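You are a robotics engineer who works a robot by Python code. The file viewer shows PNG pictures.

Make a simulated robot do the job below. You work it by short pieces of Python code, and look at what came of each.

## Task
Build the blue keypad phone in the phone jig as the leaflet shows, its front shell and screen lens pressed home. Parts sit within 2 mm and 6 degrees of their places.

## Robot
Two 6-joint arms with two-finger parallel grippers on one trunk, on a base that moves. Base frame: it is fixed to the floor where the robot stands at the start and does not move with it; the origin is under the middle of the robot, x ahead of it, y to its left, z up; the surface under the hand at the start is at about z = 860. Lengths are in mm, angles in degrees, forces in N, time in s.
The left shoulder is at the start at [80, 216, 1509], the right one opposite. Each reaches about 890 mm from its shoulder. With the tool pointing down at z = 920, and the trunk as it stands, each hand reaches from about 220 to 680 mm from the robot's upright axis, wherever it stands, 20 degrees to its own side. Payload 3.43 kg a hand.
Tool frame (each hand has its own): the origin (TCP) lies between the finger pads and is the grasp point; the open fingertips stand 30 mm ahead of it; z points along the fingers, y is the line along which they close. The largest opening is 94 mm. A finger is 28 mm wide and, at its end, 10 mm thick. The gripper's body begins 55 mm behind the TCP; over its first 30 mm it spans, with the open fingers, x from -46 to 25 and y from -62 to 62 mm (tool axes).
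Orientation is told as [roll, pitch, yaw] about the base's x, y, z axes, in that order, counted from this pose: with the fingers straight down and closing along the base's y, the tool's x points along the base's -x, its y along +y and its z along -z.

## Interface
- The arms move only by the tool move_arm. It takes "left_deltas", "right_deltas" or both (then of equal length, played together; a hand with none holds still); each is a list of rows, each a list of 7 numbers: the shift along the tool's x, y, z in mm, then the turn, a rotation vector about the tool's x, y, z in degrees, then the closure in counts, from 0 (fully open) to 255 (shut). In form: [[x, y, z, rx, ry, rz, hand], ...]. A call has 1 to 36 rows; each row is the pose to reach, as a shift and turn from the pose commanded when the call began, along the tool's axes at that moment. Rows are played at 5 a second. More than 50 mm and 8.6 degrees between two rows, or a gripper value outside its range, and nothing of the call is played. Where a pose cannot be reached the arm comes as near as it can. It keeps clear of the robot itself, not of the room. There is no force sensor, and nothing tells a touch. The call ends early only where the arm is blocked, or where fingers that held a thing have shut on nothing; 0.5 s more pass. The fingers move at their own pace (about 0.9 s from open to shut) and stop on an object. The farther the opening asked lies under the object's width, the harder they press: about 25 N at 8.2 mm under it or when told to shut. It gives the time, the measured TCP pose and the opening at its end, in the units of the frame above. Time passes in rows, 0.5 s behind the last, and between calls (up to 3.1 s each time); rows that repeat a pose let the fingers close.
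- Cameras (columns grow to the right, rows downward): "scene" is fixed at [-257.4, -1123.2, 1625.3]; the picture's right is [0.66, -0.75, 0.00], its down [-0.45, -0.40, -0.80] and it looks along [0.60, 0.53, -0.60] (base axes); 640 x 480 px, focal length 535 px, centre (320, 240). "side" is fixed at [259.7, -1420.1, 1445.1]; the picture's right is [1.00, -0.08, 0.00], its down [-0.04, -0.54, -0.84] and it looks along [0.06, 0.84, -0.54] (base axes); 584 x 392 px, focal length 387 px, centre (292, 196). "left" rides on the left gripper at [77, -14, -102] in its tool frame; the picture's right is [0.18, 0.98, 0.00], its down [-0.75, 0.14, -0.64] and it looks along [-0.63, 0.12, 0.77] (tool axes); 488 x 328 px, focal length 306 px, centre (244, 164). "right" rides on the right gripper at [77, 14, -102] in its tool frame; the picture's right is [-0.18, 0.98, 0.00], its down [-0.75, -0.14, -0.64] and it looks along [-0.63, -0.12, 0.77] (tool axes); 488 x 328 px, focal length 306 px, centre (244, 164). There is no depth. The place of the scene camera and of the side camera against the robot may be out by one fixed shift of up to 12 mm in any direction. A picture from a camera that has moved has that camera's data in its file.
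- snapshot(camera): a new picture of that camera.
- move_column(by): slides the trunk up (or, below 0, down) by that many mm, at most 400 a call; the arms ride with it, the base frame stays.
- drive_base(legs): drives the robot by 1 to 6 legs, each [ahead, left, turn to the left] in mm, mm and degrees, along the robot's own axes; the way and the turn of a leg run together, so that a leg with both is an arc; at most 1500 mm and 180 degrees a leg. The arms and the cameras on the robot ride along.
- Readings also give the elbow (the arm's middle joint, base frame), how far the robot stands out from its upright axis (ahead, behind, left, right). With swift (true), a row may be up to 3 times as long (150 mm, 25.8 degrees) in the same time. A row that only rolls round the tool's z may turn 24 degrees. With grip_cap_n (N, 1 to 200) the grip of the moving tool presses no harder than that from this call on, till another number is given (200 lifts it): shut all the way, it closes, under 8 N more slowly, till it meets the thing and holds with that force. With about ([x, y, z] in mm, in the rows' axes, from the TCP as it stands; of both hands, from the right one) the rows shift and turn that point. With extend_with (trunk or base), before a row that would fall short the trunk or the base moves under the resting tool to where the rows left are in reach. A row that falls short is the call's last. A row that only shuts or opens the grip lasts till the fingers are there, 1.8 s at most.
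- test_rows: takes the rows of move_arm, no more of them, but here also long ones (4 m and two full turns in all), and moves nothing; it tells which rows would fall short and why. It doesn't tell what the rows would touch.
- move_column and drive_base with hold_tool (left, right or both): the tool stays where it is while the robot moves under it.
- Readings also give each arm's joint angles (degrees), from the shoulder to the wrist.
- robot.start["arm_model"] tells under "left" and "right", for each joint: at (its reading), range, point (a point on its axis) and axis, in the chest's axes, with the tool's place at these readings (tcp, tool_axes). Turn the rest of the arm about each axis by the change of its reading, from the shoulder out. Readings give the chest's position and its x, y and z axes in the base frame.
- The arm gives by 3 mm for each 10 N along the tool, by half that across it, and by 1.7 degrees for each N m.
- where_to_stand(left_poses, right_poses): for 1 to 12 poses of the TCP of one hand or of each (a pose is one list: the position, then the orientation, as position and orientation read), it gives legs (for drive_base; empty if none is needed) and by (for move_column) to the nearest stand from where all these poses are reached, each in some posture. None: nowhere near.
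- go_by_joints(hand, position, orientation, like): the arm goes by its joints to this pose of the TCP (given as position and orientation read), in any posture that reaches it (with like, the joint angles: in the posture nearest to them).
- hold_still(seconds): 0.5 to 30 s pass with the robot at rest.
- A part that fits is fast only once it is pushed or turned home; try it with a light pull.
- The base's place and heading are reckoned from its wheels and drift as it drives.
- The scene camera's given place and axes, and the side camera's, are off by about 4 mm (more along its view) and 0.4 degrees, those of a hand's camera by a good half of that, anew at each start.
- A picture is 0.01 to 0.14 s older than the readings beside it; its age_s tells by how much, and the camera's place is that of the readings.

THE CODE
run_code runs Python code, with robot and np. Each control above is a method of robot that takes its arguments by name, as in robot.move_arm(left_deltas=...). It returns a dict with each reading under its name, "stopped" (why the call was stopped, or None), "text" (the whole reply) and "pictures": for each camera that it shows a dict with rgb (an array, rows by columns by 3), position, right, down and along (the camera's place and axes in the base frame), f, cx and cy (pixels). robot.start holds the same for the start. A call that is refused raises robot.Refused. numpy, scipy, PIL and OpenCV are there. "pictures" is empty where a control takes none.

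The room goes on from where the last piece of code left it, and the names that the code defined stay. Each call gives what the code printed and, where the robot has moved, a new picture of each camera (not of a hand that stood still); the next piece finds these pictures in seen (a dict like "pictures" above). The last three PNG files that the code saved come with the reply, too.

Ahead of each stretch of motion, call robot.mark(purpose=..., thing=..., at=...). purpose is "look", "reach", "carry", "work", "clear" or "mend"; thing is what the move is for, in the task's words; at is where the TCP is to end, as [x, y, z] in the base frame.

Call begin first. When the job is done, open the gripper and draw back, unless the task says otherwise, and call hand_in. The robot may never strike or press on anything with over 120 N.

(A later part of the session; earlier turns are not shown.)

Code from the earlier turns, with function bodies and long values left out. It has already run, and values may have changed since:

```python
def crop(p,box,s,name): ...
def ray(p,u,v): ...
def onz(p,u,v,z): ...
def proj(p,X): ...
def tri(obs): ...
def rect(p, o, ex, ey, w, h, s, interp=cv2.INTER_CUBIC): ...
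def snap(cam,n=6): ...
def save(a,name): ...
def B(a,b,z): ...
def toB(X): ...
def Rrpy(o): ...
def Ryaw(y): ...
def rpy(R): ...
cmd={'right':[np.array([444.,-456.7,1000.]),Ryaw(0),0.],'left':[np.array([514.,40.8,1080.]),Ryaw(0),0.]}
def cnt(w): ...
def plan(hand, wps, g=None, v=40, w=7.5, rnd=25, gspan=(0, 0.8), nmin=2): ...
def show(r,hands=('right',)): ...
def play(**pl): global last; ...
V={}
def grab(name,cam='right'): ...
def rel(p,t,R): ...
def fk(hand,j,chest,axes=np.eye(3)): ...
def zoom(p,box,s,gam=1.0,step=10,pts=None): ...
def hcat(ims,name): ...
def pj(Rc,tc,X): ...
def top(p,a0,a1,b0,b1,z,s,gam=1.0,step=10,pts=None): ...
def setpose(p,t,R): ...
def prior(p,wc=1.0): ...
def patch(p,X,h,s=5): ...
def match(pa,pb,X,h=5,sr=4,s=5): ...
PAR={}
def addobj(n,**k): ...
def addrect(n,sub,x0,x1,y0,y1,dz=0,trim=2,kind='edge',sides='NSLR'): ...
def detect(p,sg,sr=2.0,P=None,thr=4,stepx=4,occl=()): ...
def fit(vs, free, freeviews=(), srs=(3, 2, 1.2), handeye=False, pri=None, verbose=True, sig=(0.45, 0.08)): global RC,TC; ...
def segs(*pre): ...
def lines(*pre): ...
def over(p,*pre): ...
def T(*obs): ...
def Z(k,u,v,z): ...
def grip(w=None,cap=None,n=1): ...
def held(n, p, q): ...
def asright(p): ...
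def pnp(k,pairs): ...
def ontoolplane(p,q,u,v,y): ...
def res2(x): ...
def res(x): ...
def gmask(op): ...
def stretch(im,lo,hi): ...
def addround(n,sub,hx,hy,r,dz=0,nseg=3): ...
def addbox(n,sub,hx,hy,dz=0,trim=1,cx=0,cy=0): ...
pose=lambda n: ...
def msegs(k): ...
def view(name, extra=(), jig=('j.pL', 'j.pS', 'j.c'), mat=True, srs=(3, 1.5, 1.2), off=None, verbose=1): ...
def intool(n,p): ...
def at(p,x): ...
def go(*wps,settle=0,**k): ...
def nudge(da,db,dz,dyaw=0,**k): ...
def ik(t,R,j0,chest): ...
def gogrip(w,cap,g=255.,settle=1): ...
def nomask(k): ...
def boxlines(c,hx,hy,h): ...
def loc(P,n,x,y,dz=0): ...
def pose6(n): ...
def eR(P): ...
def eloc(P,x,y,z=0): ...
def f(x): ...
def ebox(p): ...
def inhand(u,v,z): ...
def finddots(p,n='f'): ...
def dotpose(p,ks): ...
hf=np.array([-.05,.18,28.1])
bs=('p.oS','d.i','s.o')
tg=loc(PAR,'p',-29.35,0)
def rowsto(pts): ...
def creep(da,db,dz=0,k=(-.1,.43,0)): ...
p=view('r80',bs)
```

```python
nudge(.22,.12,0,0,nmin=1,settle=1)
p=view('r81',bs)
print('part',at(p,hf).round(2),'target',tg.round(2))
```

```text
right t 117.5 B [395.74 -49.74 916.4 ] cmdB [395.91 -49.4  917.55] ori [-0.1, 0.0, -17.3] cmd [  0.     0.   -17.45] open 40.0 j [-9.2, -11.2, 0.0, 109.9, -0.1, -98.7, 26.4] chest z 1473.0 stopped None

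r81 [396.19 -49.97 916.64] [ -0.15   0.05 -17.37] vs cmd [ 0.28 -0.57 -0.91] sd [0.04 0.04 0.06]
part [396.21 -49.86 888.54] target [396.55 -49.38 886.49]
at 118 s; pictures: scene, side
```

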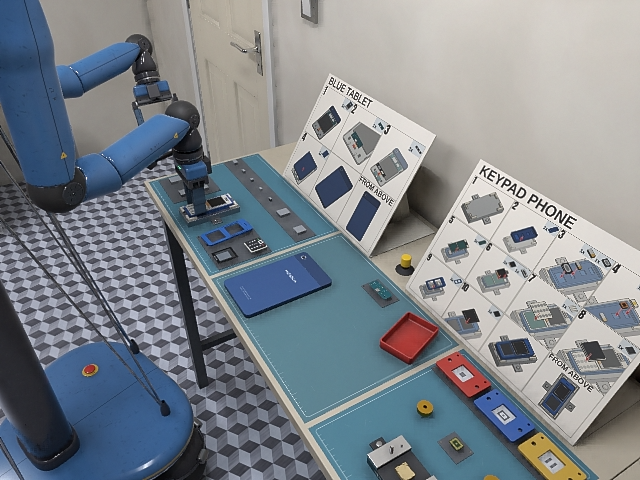

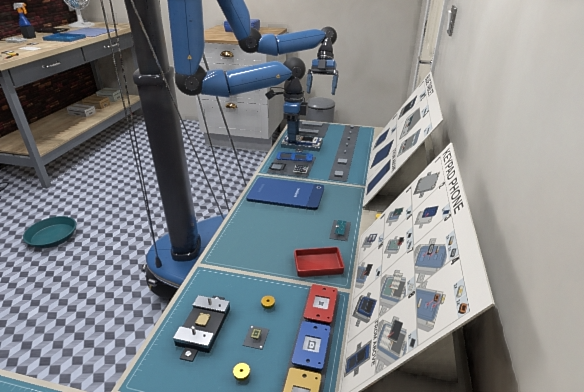

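```python
nudge(.08,.05,.35,0,nmin=1,settle=2)
p=view('r82',bs)
print('part',at(p,hf).round(2),'target',tg.round(2))
```

```text
right t 118.2 B [395.8  -49.62 916.4 ] cmdB [395.99 -49.35 917.9 ] ori [-0.1, 0.0, -17.3] cmd [  0.     0.   -17.45] open 40.0 j [-9.2, -11.2, 0.0, 109.9, -0.1, -98.7, 26.4] chest z 1473.0 stopped None

r82 [396.39 -49.91 916.6 ] [ -0.14   0.04 -17.37] vs cmd [ 0.4  -0.56 -1.3 ] sd [0.04 0.04 0.05]
part [396.42 -49.79 888.5 ] target [396.55 -49.38 886.49]
at 118 s; pictures: scene, side
```

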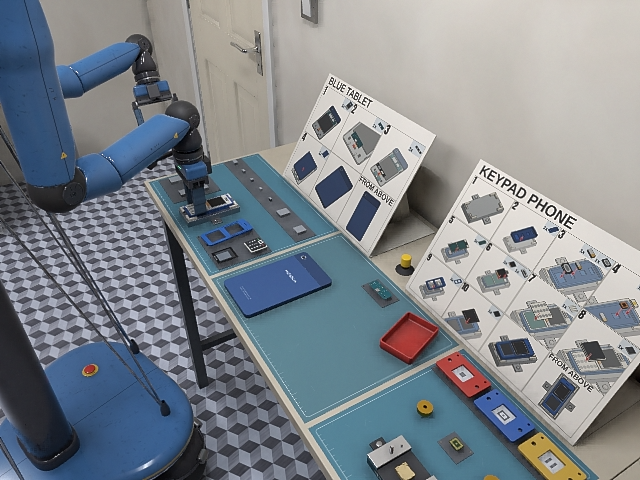

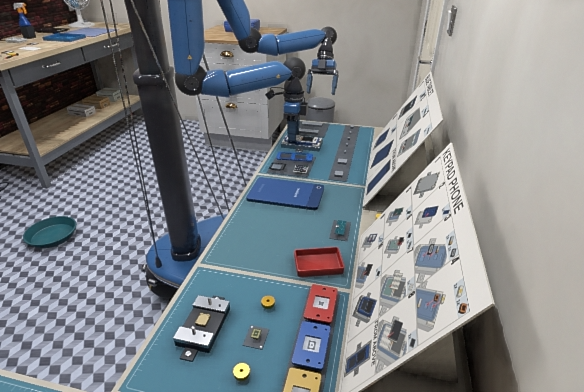

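```python
robot.mark(purpose='clear',thing='key dome sheet',at=B(396,-49,935).round().tolist())
grip(53)
p=view('r83',bs)
addobj('f',a=396.5,b=-49.7,z=886.3,yaw=.5);dotpose(p,pose6('f'))
zoom(p,(170,55,310,170),8,1.2,10).save('a.png')
hcat([top(V['r1'],435,490,-265,-205,873,11,.8,10),top(p,435,490,-265,-205,873,11,.8,10)],'b.png')
```

```text
right t 119.0 B [395.93 -49.68 916.5 ] cmdB [395.99 -49.35 917.9 ] ori [-0.1, 0.0, -17.3] cmd [  0.     0.   -17.45] open 53.0 j [-9.2, -11.2, 0.0, 109.9, -0.1, -98.7, 26.4] chest z 1473.0 stopped None

r83 [396.55 -49.84 916.73] [ -0.14   0.06 -17.36] vs cmd [ 0.56 -0.49 -1.17] sd [0.04 0.04 0.06]
{'f.a': 396.8, 'f.b': -49.68, 'f.z': 884.94, 'f.yaw': 0.06, 'f.ta': -0.12, 'f.tb': 0.05} n 15 rms 0.04
at 119 s; pictures: scene, right, side, a.png, b.png
```

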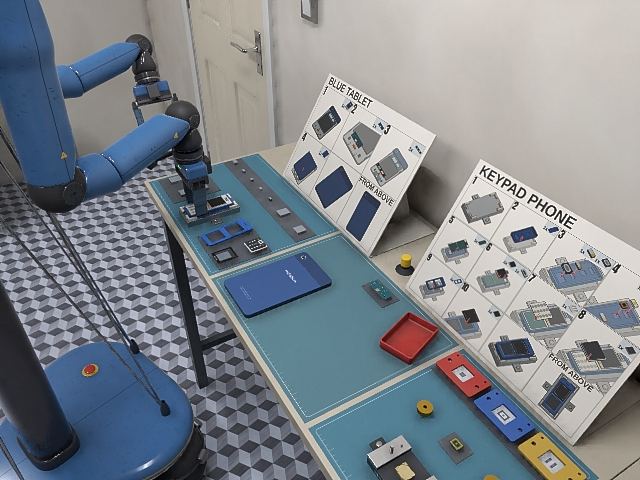

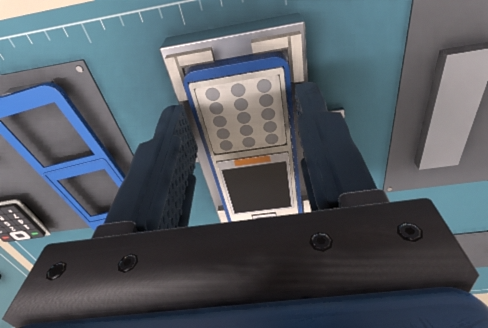

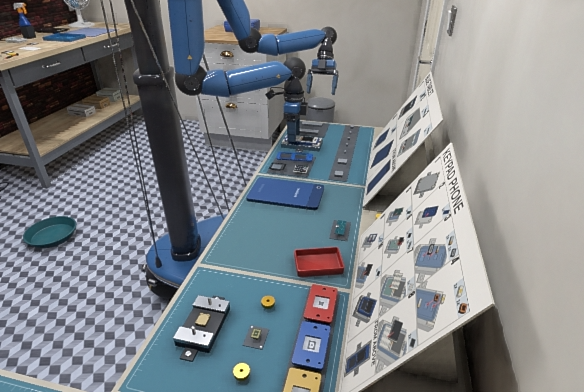

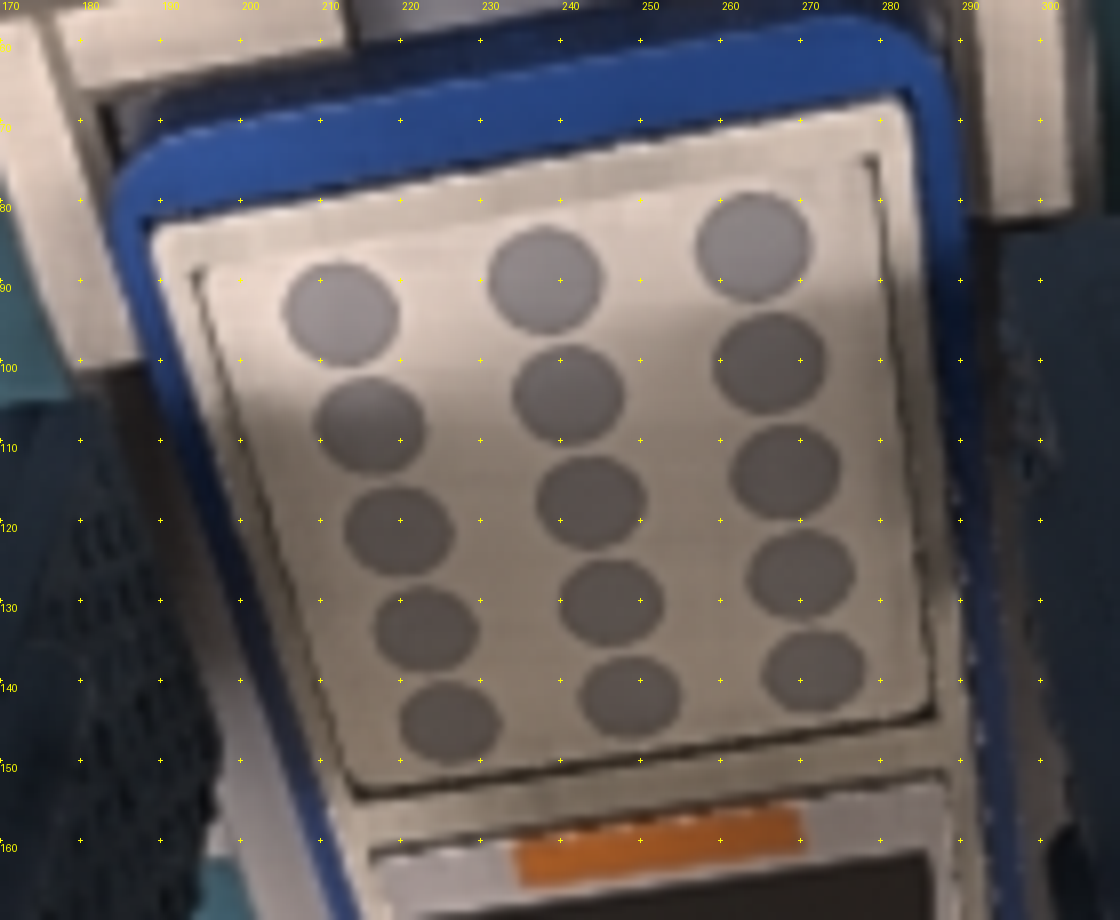

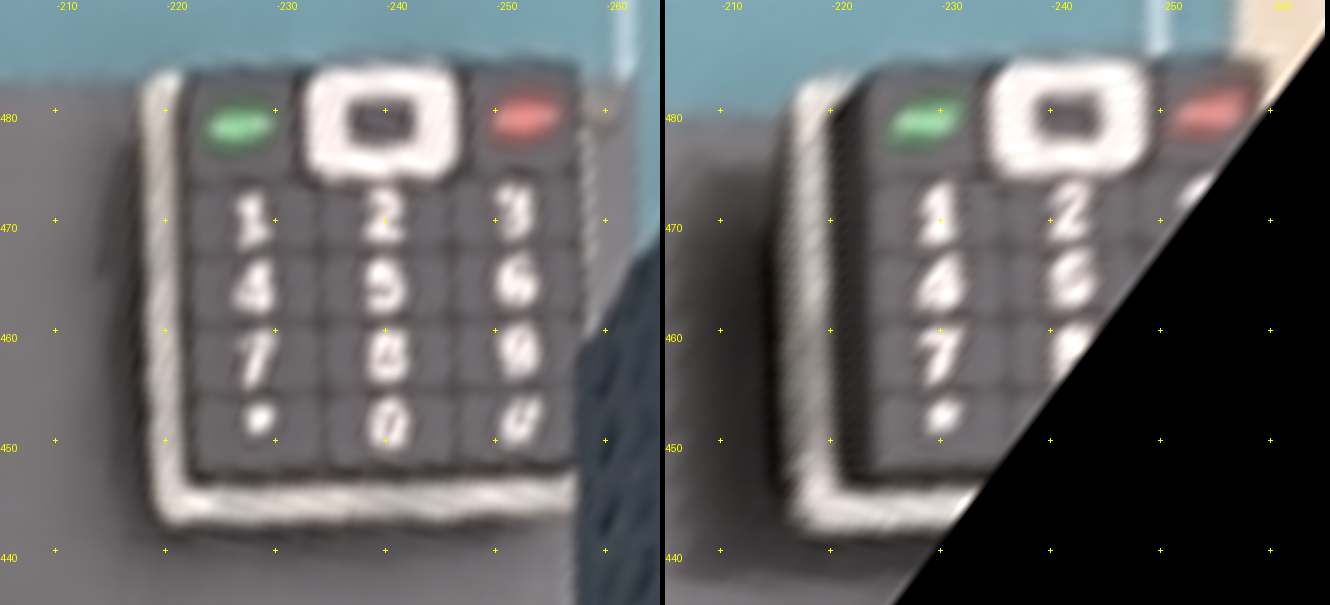

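```python
robot.mark(purpose='reach',thing='keymat',at=B(463,-237.3,903.3).round().tolist())
go((396,-49.35,932),(423,-128,934,-17),v=30,rnd=12)
p=view('r84',('s.oR','s.oN'),jig=('j.pR','j.c'),off=(.5,0,-.6))
fit({'r68':segs('d.i'),'r83':segs('d.i'),'r84':segs('d.i')},pose6('d'),srs=(2,1.2))
fit({'r68':segs('p.oL','p.oR','p.oN'),'r83':segs('p.oL','p.oR','p.oS'),'r84':segs('p.o')},pose6('p'),srs=(1.2,1.2))
zoom(p,(290,0,488,200),5.5,1.2,20).save('a.png')
```

```text
right t 120.7 B [ 422.9  -129.45  933.2 ] cmdB [ 423. -128.  934.] ori [-0.1, 0.0, -17.3] cmd [  0.   0. -17.] open 53.0 j [7.7, -11.0, 0.0, 112.7, -0.1, -101.7, 9.6] chest z 1473.0 stopped None

r84 [ 423.19 -128.73  933.57] [  0.05   0.   -17.28] vs cmd [ 0.19 -0.73 -0.43] sd [0.1  0.08 0.09]
d.a 444.02(0.08), d.b -49.07(0.04), d.z 887.62(0.10), d.yaw 0.37(0.15), d.ta 0.16(0.16), d.tb -0.01(0.27)
p.a 426.18(0.07), p.b -49.19(0.04), p.z 886.22(0.09), p.yaw 0.32(0.07), p.ta 0.14(0.08), p.tb -0.02(0.24)
at 121 s; pictures: scene, right, side, a.png
```

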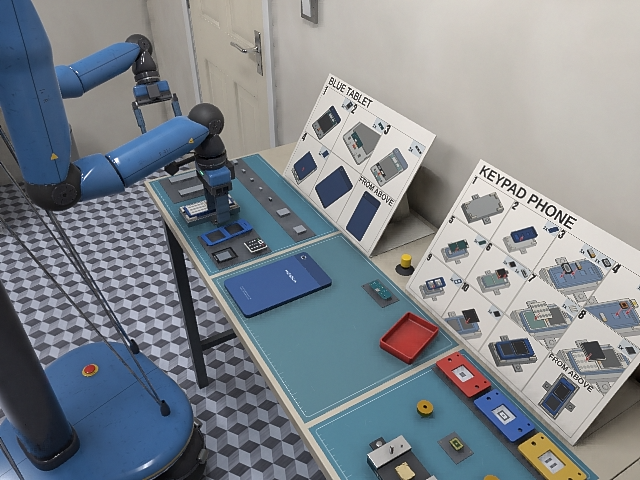

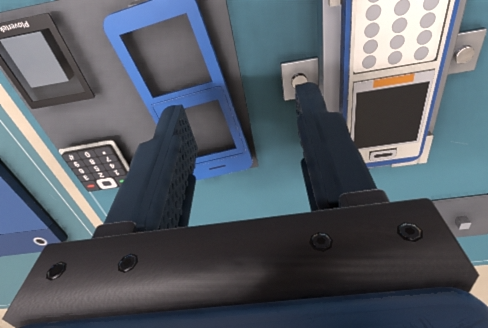

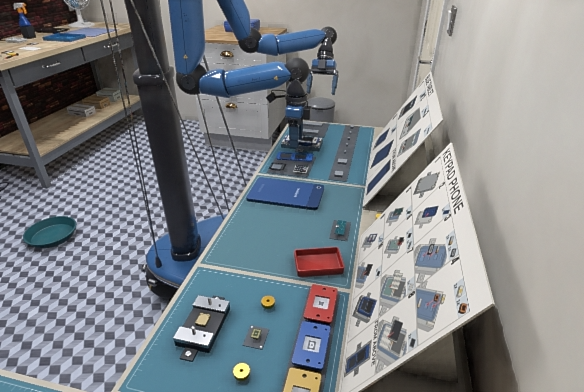

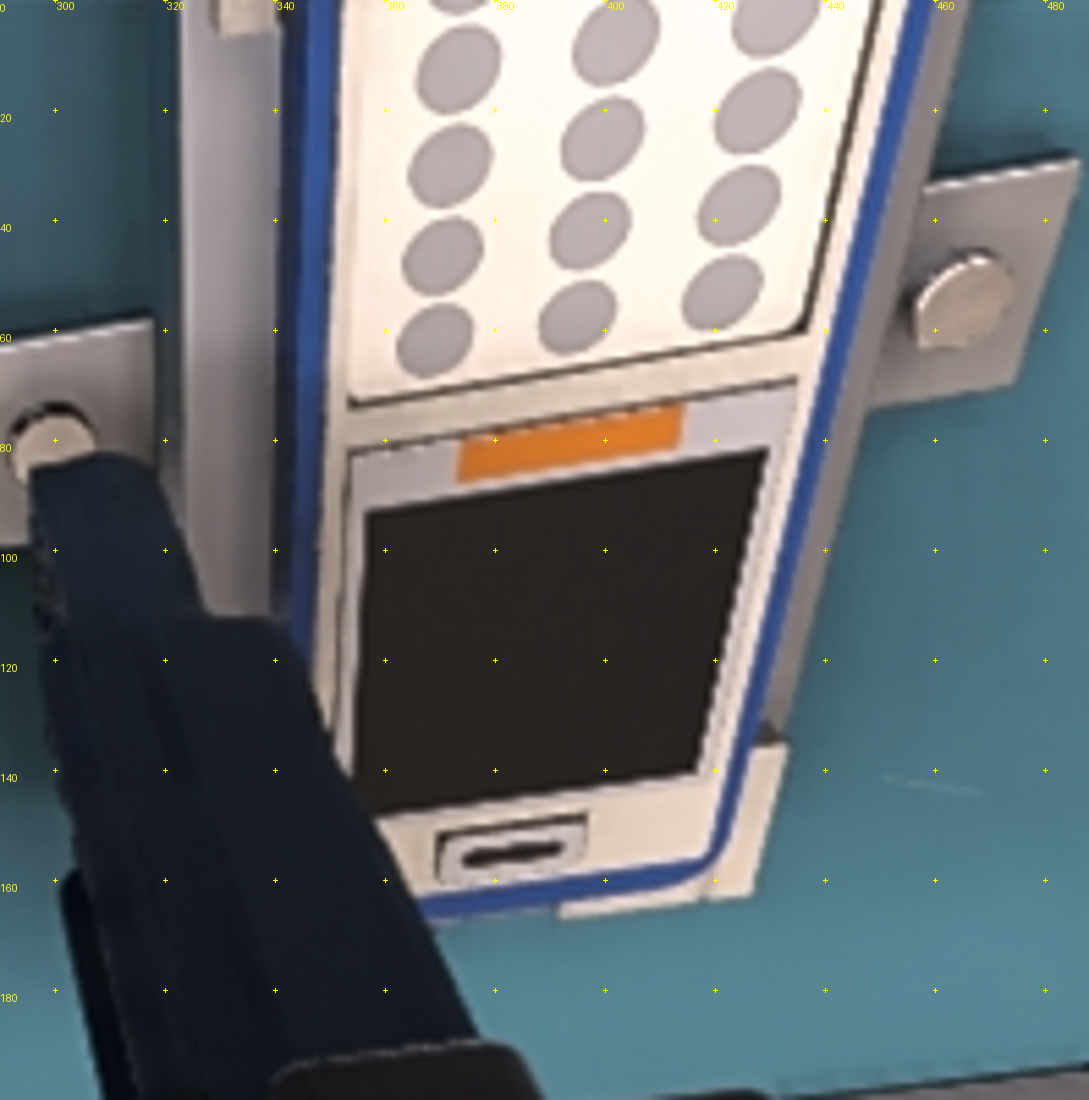

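```python
T(('r61',241.7,106.7),('r84',383.2,155.0),('r68',252.0,163.6))
print('dome',end=' ');T(('r83',246.0+2.3,141.3),('r84',395,57.6))
for n in 'pd': PAR[n+'.ta']=PAR[n+'.tb']=0.
addobj('p',a=426.05,z=886.35)
top(V['r84'],362,490,-265,-130,876,8,.8,10).save('a.png')
top(V['r1'],362,490,-265,-130,876,8,.8,10).save('b.png')
top(V['r83'],362,490,-215,-130,876,8,.8,10).save('c.png')
```

```text
[473.1  -48.89 887.77] [[0.0, 0.1], [0.1, 0.0], [-0.1, -0.1]]
dome [411.76 -49.39 885.28] [[0.2, 0.3], [-0.2, -0.4]]
at 121 s; pictures: a.png, b.png, c.png
```

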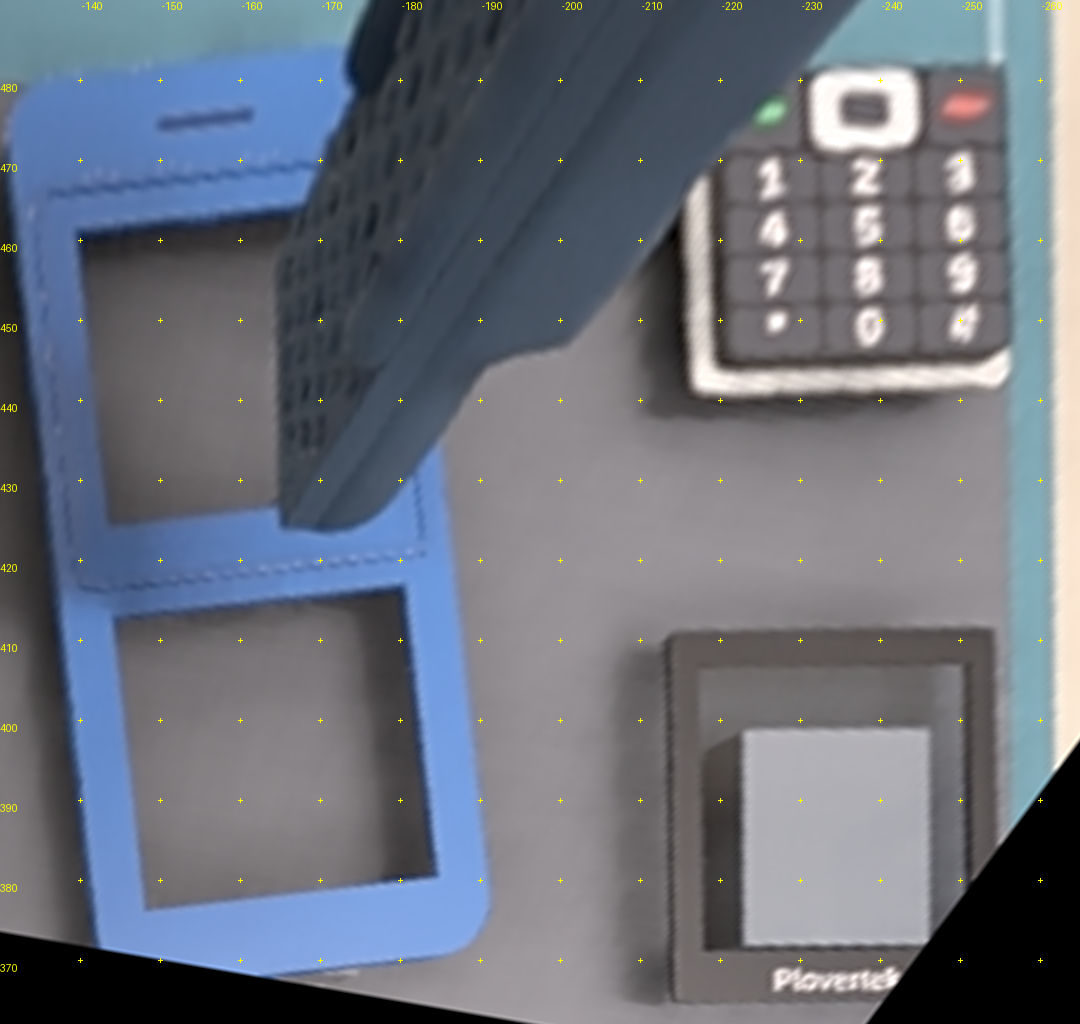

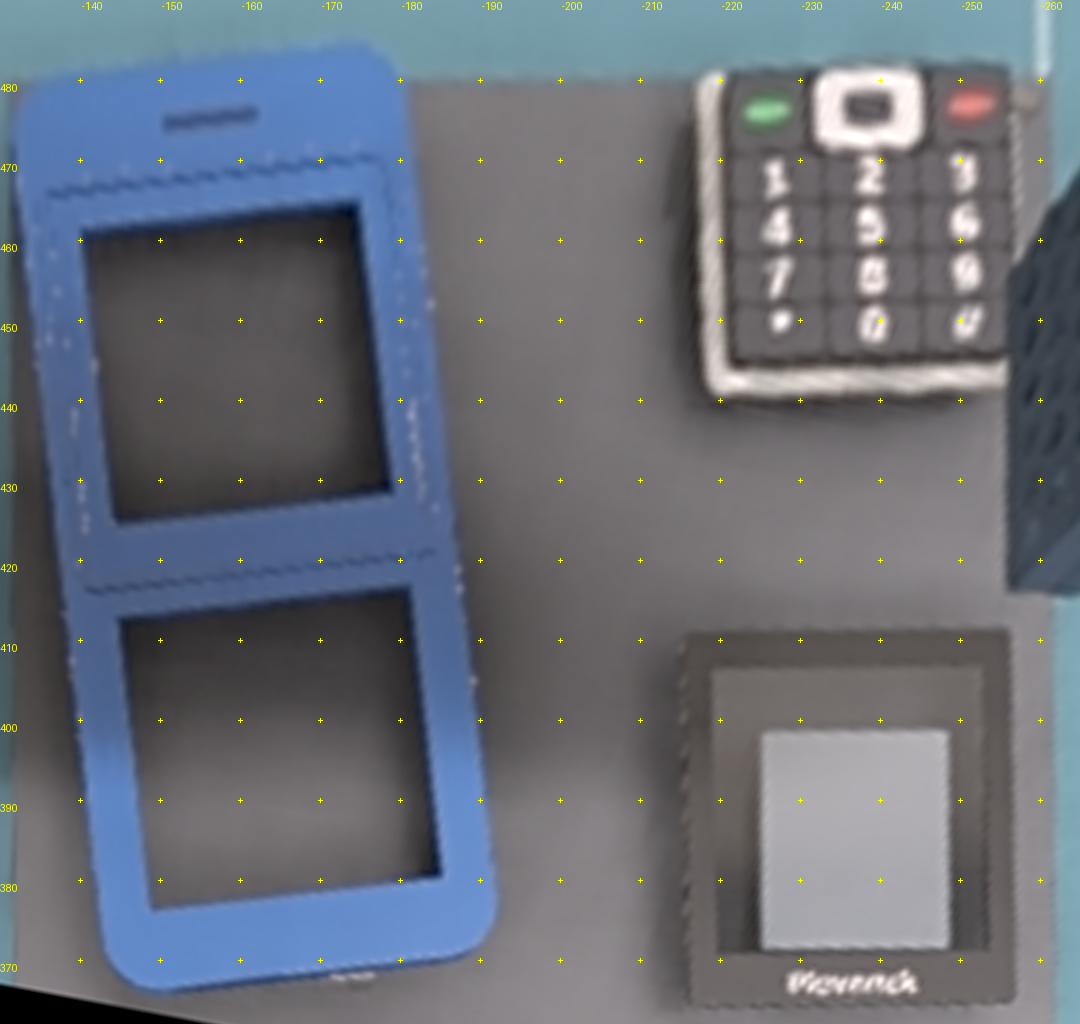

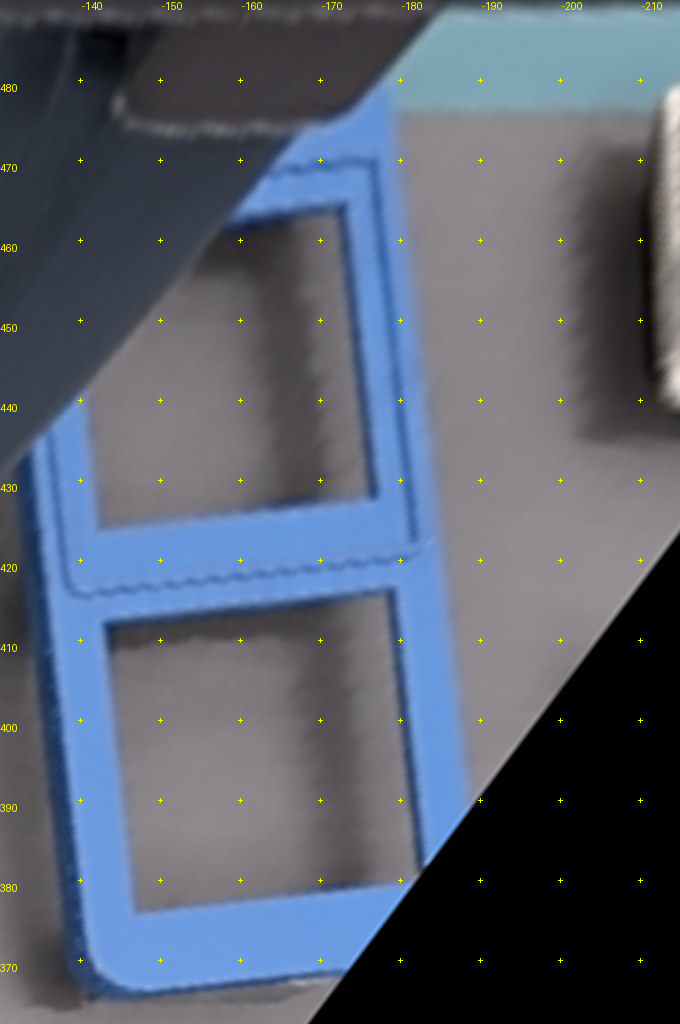

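```python
addobj('y',a=464.5,b=-239.2,z=874.7,yaw=1.3);addbox('y','o',18.1,17.8,trim=2.5);addbox('y','n',5.15,6.85,trim=1.6,cx=13.1);addbox('y','b',20.25,20.25,dz=-3.2,trim=3)
fit({k:segs('y.oN','y.n','y.bS','y.bL') for k in ['r1','r84','r83']},pose('y')+['y.nx','y.ny','y.ox','y.bx','y.by','y.bdz'],srs=(1.5,1.2))
go((464.2,-238.9,922,-16.6),(464.2,-238.9,903),v=26,rnd=12,settle=2)
p=view('r85',('y.n','y.bS','y.oN'),off=(.4,-.2,-.5))
hcat([top(p,438,492,-266,-212,PAR['y.z'],16,.8,10,lines('y.'))],'a.png')
```

```text
y.a 464.17(0.17), y.b -239.47(0.16), y.z 874.86(0.17), y.yaw 2.01(0.32), y.nx 4.75(0.08), y.ny 6.70(0.08), y.ox 18.31(0.16), y.bx 19.75(0.27), y.by 20.34(0.25), y.bdz -4.07(0.34)
right t 122.8 B [ 465.52 -238.62  902.  ] cmdB [ 464.2 -238.9  903. ] ori [-0.1, 0.0, -16.9] cmd [  0.    0.  -16.6] open 53.0 j [28.2, -4.6, 0.0, 100.9, -0.1, -96.4, -11.5] chest z 1473.0 stopped None

r85 [ 464.95 -238.37  902.34] [ -0.11   0.04 -16.77] vs cmd [ 0.75  0.53 -0.66] sd [0.09 0.09 0.13]
at 123 s; pictures: scene, right, side, a.png
```

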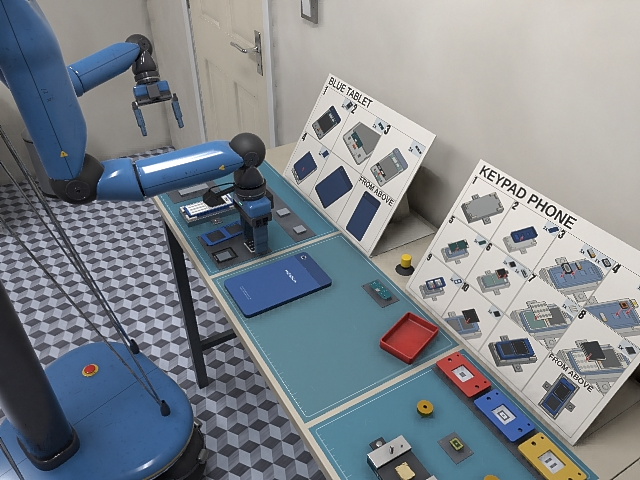

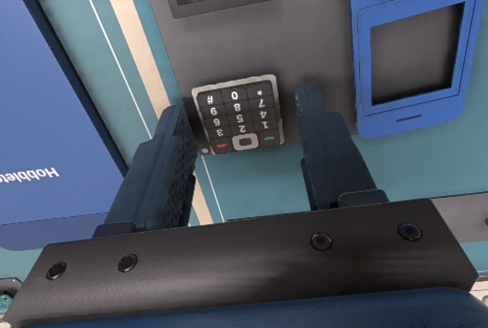

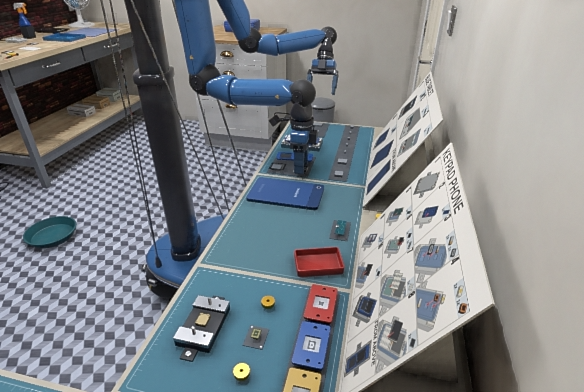

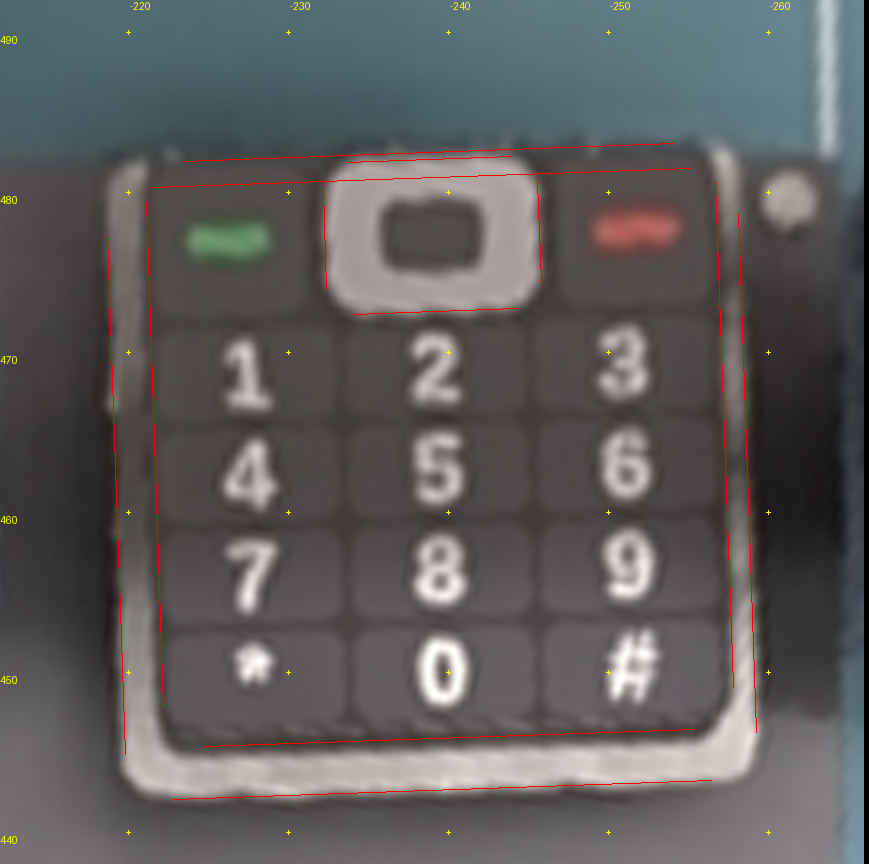

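```python
addobj('y',a=464.55,ncx=12.72,ox=17.95,oy=18,bx=20.25,by=20.25,bdz=-3.85)
fit({k:segs('y.oN','y.n','y.bS','y.bL') for k in ['r1','r84','r83']}|{'r85':segs('y.oN','y.n','y.bS','y.bL','y.bR')},pose('y')+['y.nx','y.ny','y.ncx','y.ncy','y.by'],srs=(1.2,1.2))
gogrip((464.0,-239.5,903.2,-16.2),10)
p=view('r86',())
fit({'r86':segs('y.oN','y.n','y.bS')},['y.a','y.b','y.yaw'],srs=(2,1.2));hy=intool('y',p);print(hy)
zoom(p,(170,55,310,170),8,.7,10,over(p,'y.n','y.bS','y.oN')).save('a.png')
```

```text
y.a 464.55(0.07), y.b -239.43(0.05), y.z 874.82(0.09), y.yaw 1.90(0.18), y.nx 4.77(0.05), y.ny 6.64(0.05), y.ncx 12.77(0.07), y.ncy -0.02(0.09), y.by 20.38(0.05)
right t 124.9 B [ 464.5  -240.32  902.7 ] cmdB [ 464.  -239.5  903.2] ori [-0.2, 0.1, -16.4] cmd [  0.    0.  -16.2] open 35.7 j [28.3, -4.6, 0.0, 100.9, -0.2, -96.4, -12.1] chest z 1473.1 stopped None

r86 [ 464.3  -239.01  902.86] [ -0.23   0.13 -16.31] vs cmd [ 0.3   0.49 -0.34] sd [0.19 0.12 0.16]
y.a 464.57(0.05), y.b -238.91(0.11), y.yaw 1.53(0.38)
[-0.33174202  0.202441   28.03881401]
at 125 s; pictures: scene, right, side, a.png
```

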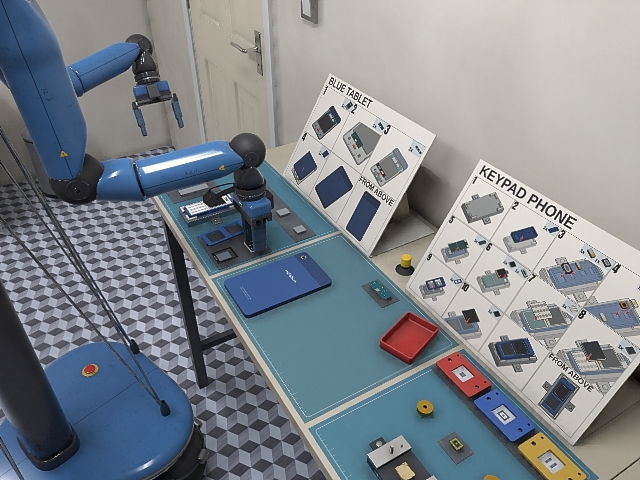

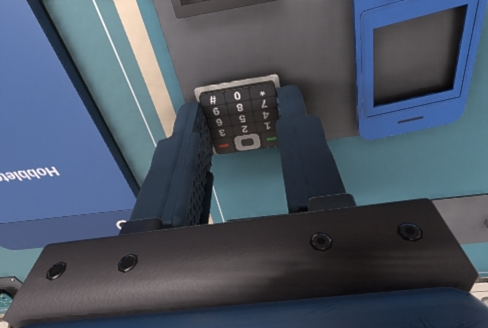

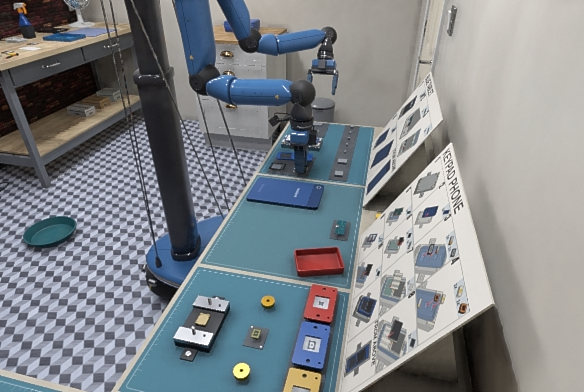

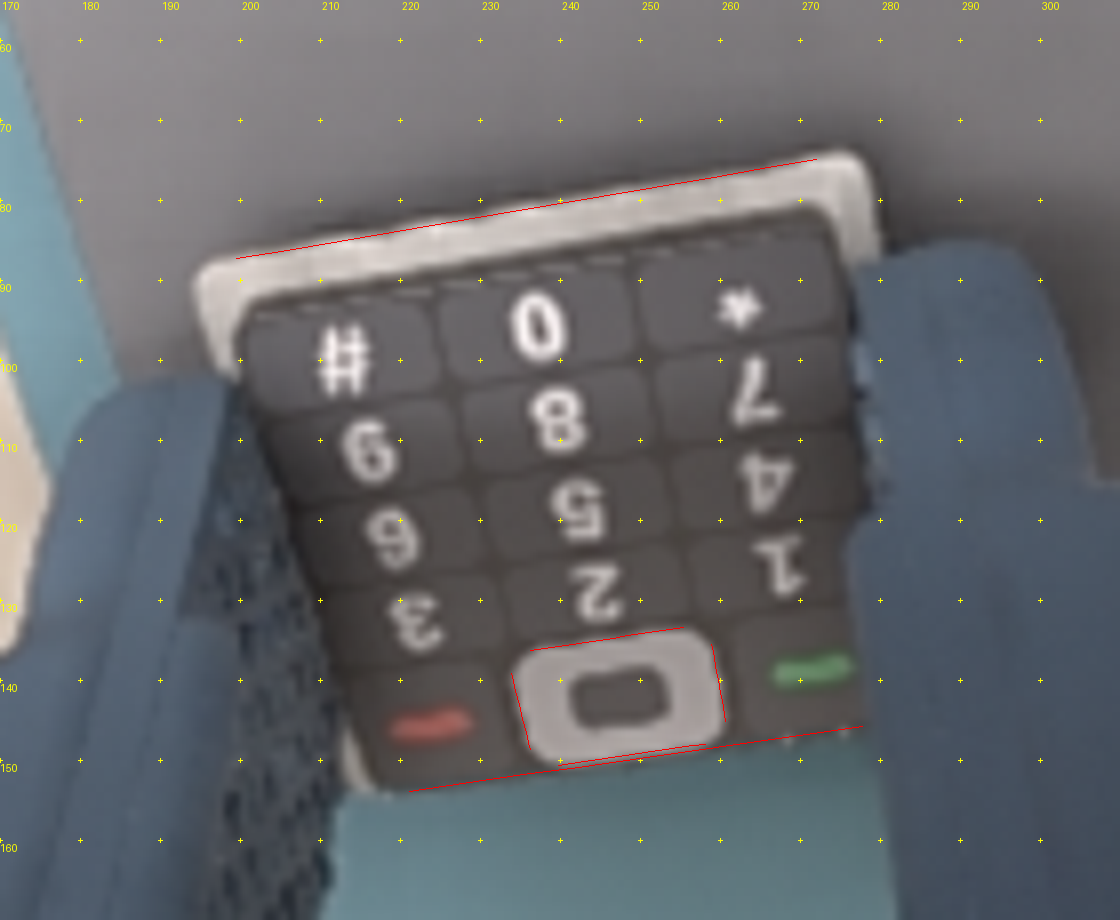

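```python
tg=np.array([396.6,-49.38,886.4])
robot.mark(purpose='carry',thing='keymat',at=B(396.3,-49.5,917.8).round().tolist())
go((464,-239.5,936),(395.7,-49.25,936,-17.55),(395.7,-49.25,921),v=28,rnd=12,settle=5)
p=view('r87',bs,off=(.6,-.3,-.6))
print('part',at(p,hy).round(2),'target',tg.round(2))
zoom(p,(170,55,310,170),8,.7,10).save('a.png')
```

```text
right t 128.2 B [397.01 -49.75 920.2 ] cmdB [395.7  -49.25 921.  ] ori [-0.1, 0.1, -17.3] cmd [  0.     0.   -17.55] open 35.7 j [-9.3, -11.1, 0.0, 110.4, -0.1, -99.5, 26.6] chest z 1473.0 stopped None

r87 [396.21 -49.14 920.23] [ -0.15   0.2  -17.35] vs cmd [ 0.51  0.11 -0.77] sd [0.04 0.04 0.06]
part [396.44 -49.01 892.19] target [396.6  -49.38 886.4 ]
at 128 s; pictures: scene, right, side, a.png
```

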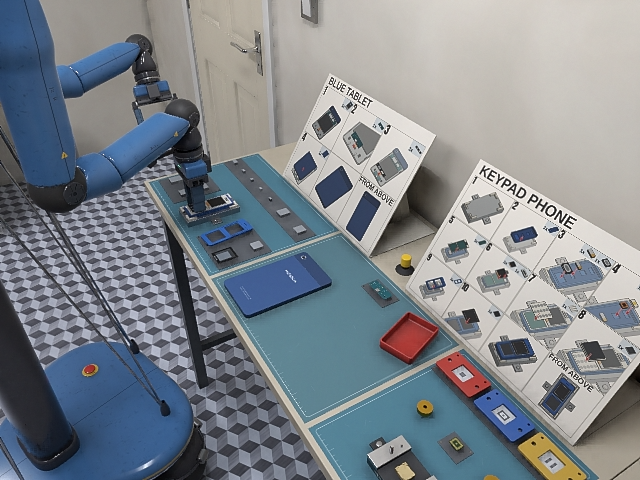

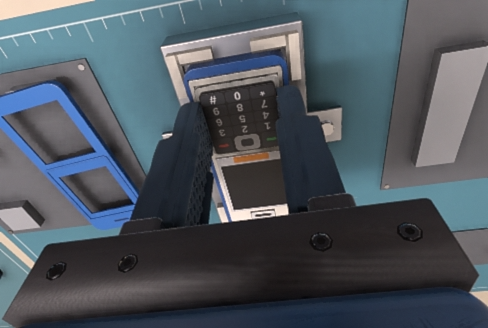

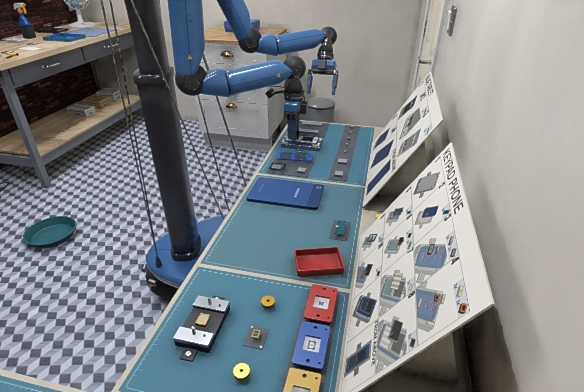

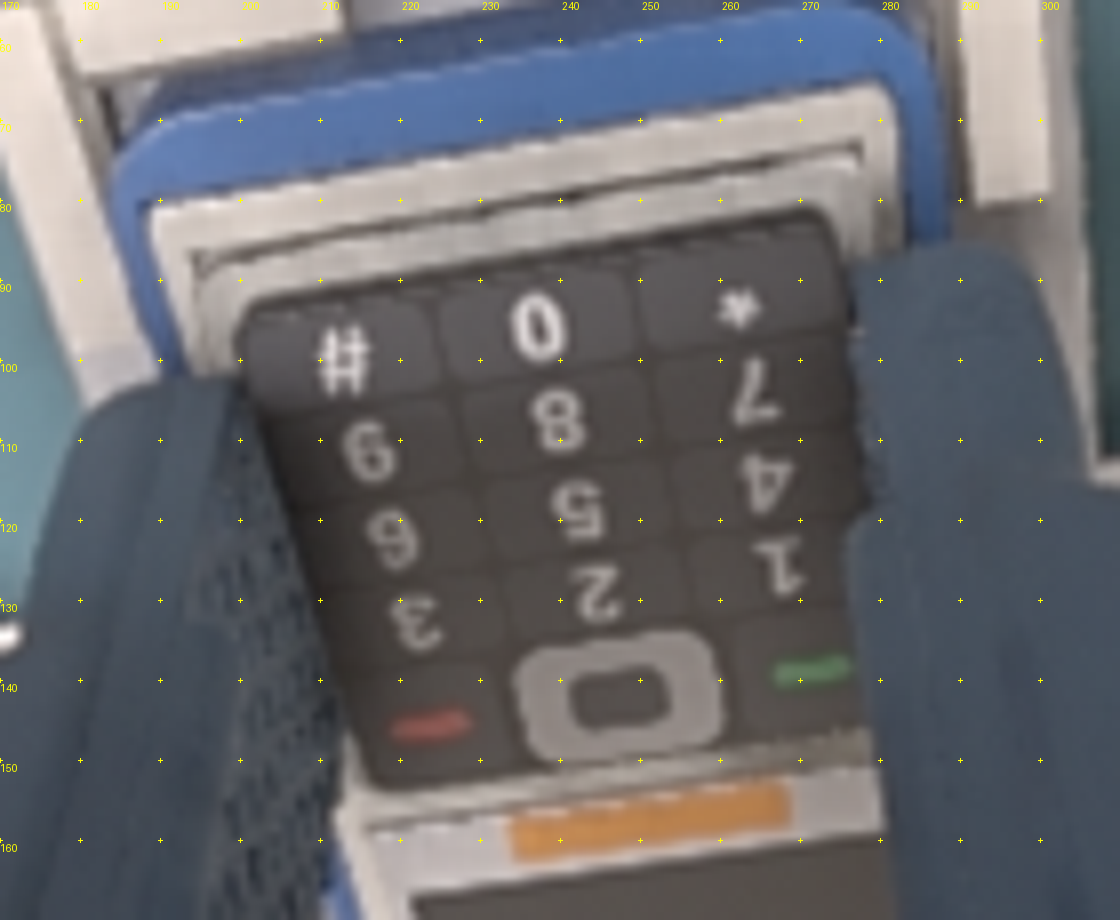

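```python
nudge(0,-.05,-2.4,v=1.2,nmin=3,settle=1)
p=view('r88',bs)
print('part',at(p,hy).round(2),'target',tg.round(2))
held('y',p,V['r86']);fit({'r88':segs('y.oN','y.n')},['y.a','y.b'],srs=(2,1.2))
zoom(p,(170,55,310,170),8,.7,10).save('a.png')
```

```text
right t 129.5 B [396.94 -50.2  918.3 ] cmdB [395.7 -49.3 918.6] ori [-0.1, 0.1, -17.3] cmd [  0.     0.   -17.55] open 35.7 j [-9.3, -11.1, 0.0, 110.1, -0.1, -99.2, 26.5] chest z 1473.0 stopped None

r88 [396.48 -49.04 918.53] [ -0.15   0.18 -17.35] vs cmd [ 0.78  0.26 -0.07] sd [0.04 0.04 0.06]
part [396.72 -48.91 890.49] target [396.6  -49.38 886.4 ]
pred [396.72 -48.91 890.49] 0.49
y.a 396.91(0.08), y.b -48.91(0.07)
at 130 s; pictures: scene, side, a.png
```

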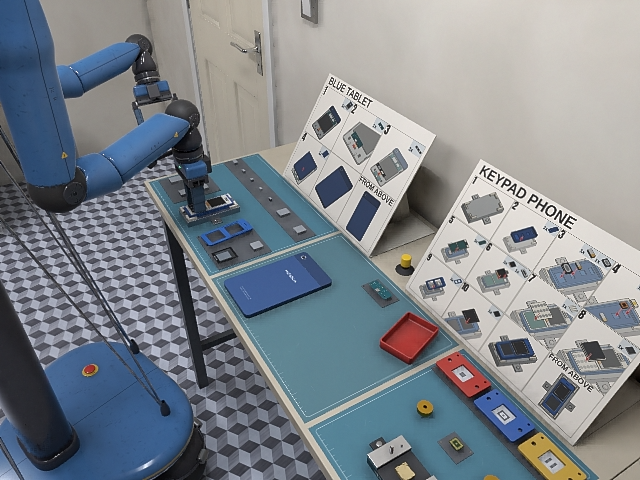

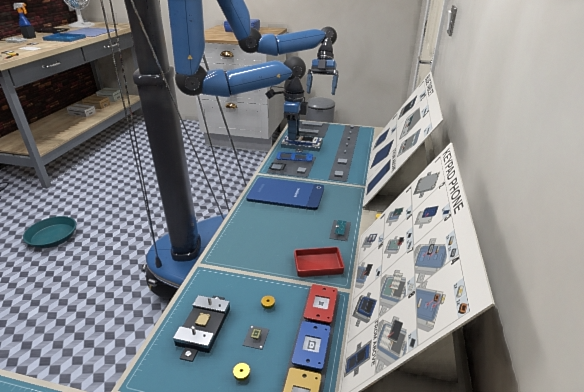

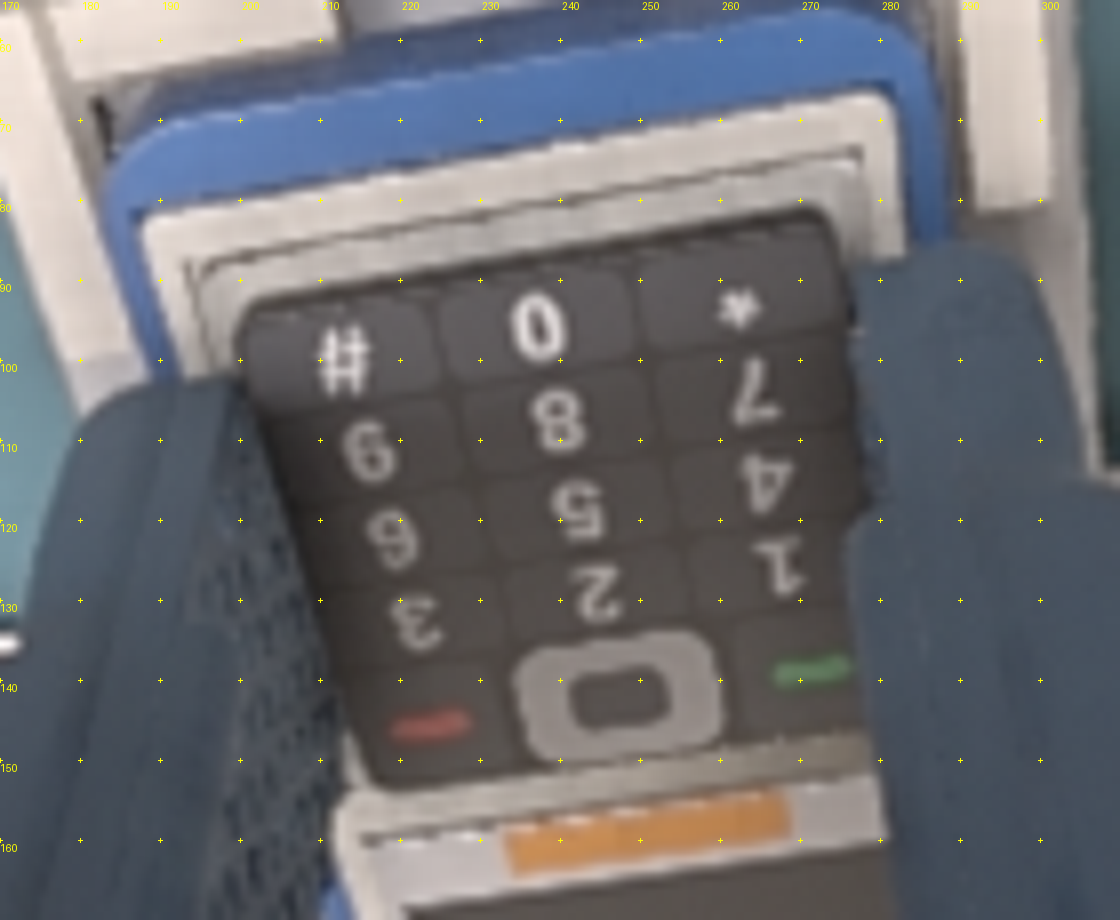

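```python
nudge(0,-.5,0,nmin=2,settle=2)
p=view('r89',())
fit({'r89':segs('p.oS','p.oR','p.oL')},['p.a','p.b'],srs=(1.5,1.2))
print('part',at(p,hy).round(2),'target',loc(PAR,'p',-29.4,0).round(2))
zoom(p,(170,55,310,170),8,.7,10).save('a.png')
```

```text
right t 130.4 B [396.6  -49.15 917.8 ] cmdB [395.7 -49.8 918.6] ori [-0.1, 0.1, -17.3] cmd [  0.     0.   -17.55] open 35.7 j [-9.2, -11.2, 0.0, 110.1, -0.1, -99.1, 26.4] chest z 1473.0 stopped None

r89 [396.08 -49.86 918.24] [ -0.15   0.19 -17.34] vs cmd [ 0.38 -0.06 -0.36] sd [0.04 0.04 0.06]
p.a 426.02(0.06), p.b -49.17(0.08)
part [396.32 -49.73 890.2 ] target [396.62 -49.33 886.35]
at 130 s; pictures: scene, side, a.png
```

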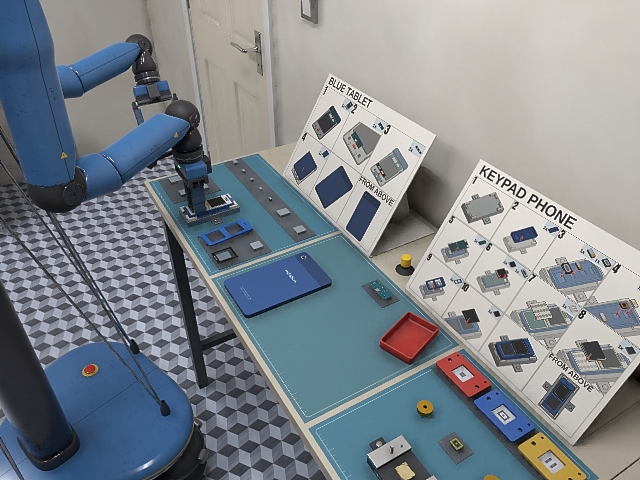

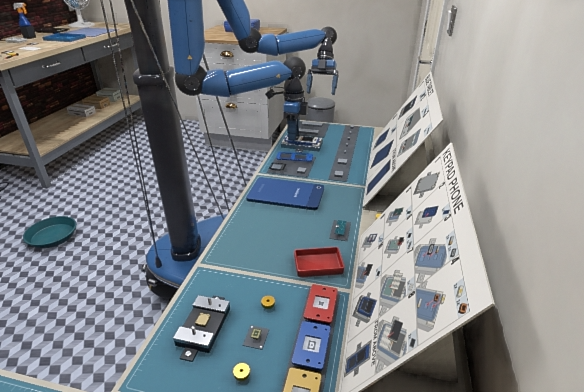

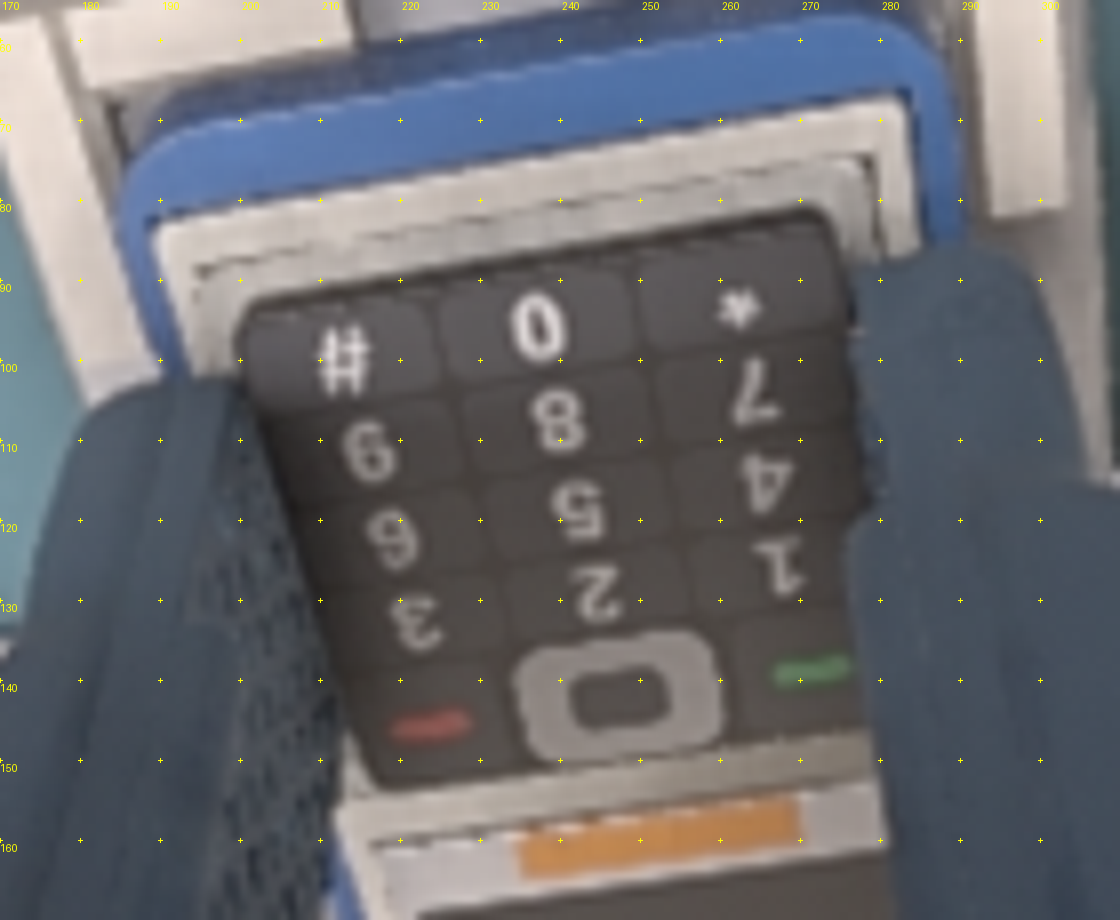

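```python
nudge(.22,.3,-.15,nmin=2,settle=1)
p=view('r90',bs)
print('part',at(p,hy).round(2),'shell line',loc(PAR,'s',-29.45,0).round(2))
```

```text
right t 131.1 B [396.69 -49.12 917.6 ] cmdB [395.92 -49.5  918.45] ori [-0.1, 0.2, -17.3] cmd [  0.     0.   -17.55] open 35.7 j [-9.2, -11.1, 0.0, 110.0, -0.1, -99.1, 26.4] chest z 1473.0 stopped None

r90 [396.15 -49.83 918.13] [ -0.15   0.21 -17.35] vs cmd [ 0.23 -0.33 -0.32] sd [0.04 0.04 0.06]
part [396.38 -49.7  890.09] shell line [396.77 -49.23 885.16]
at 131 s; pictures: scene, side
```

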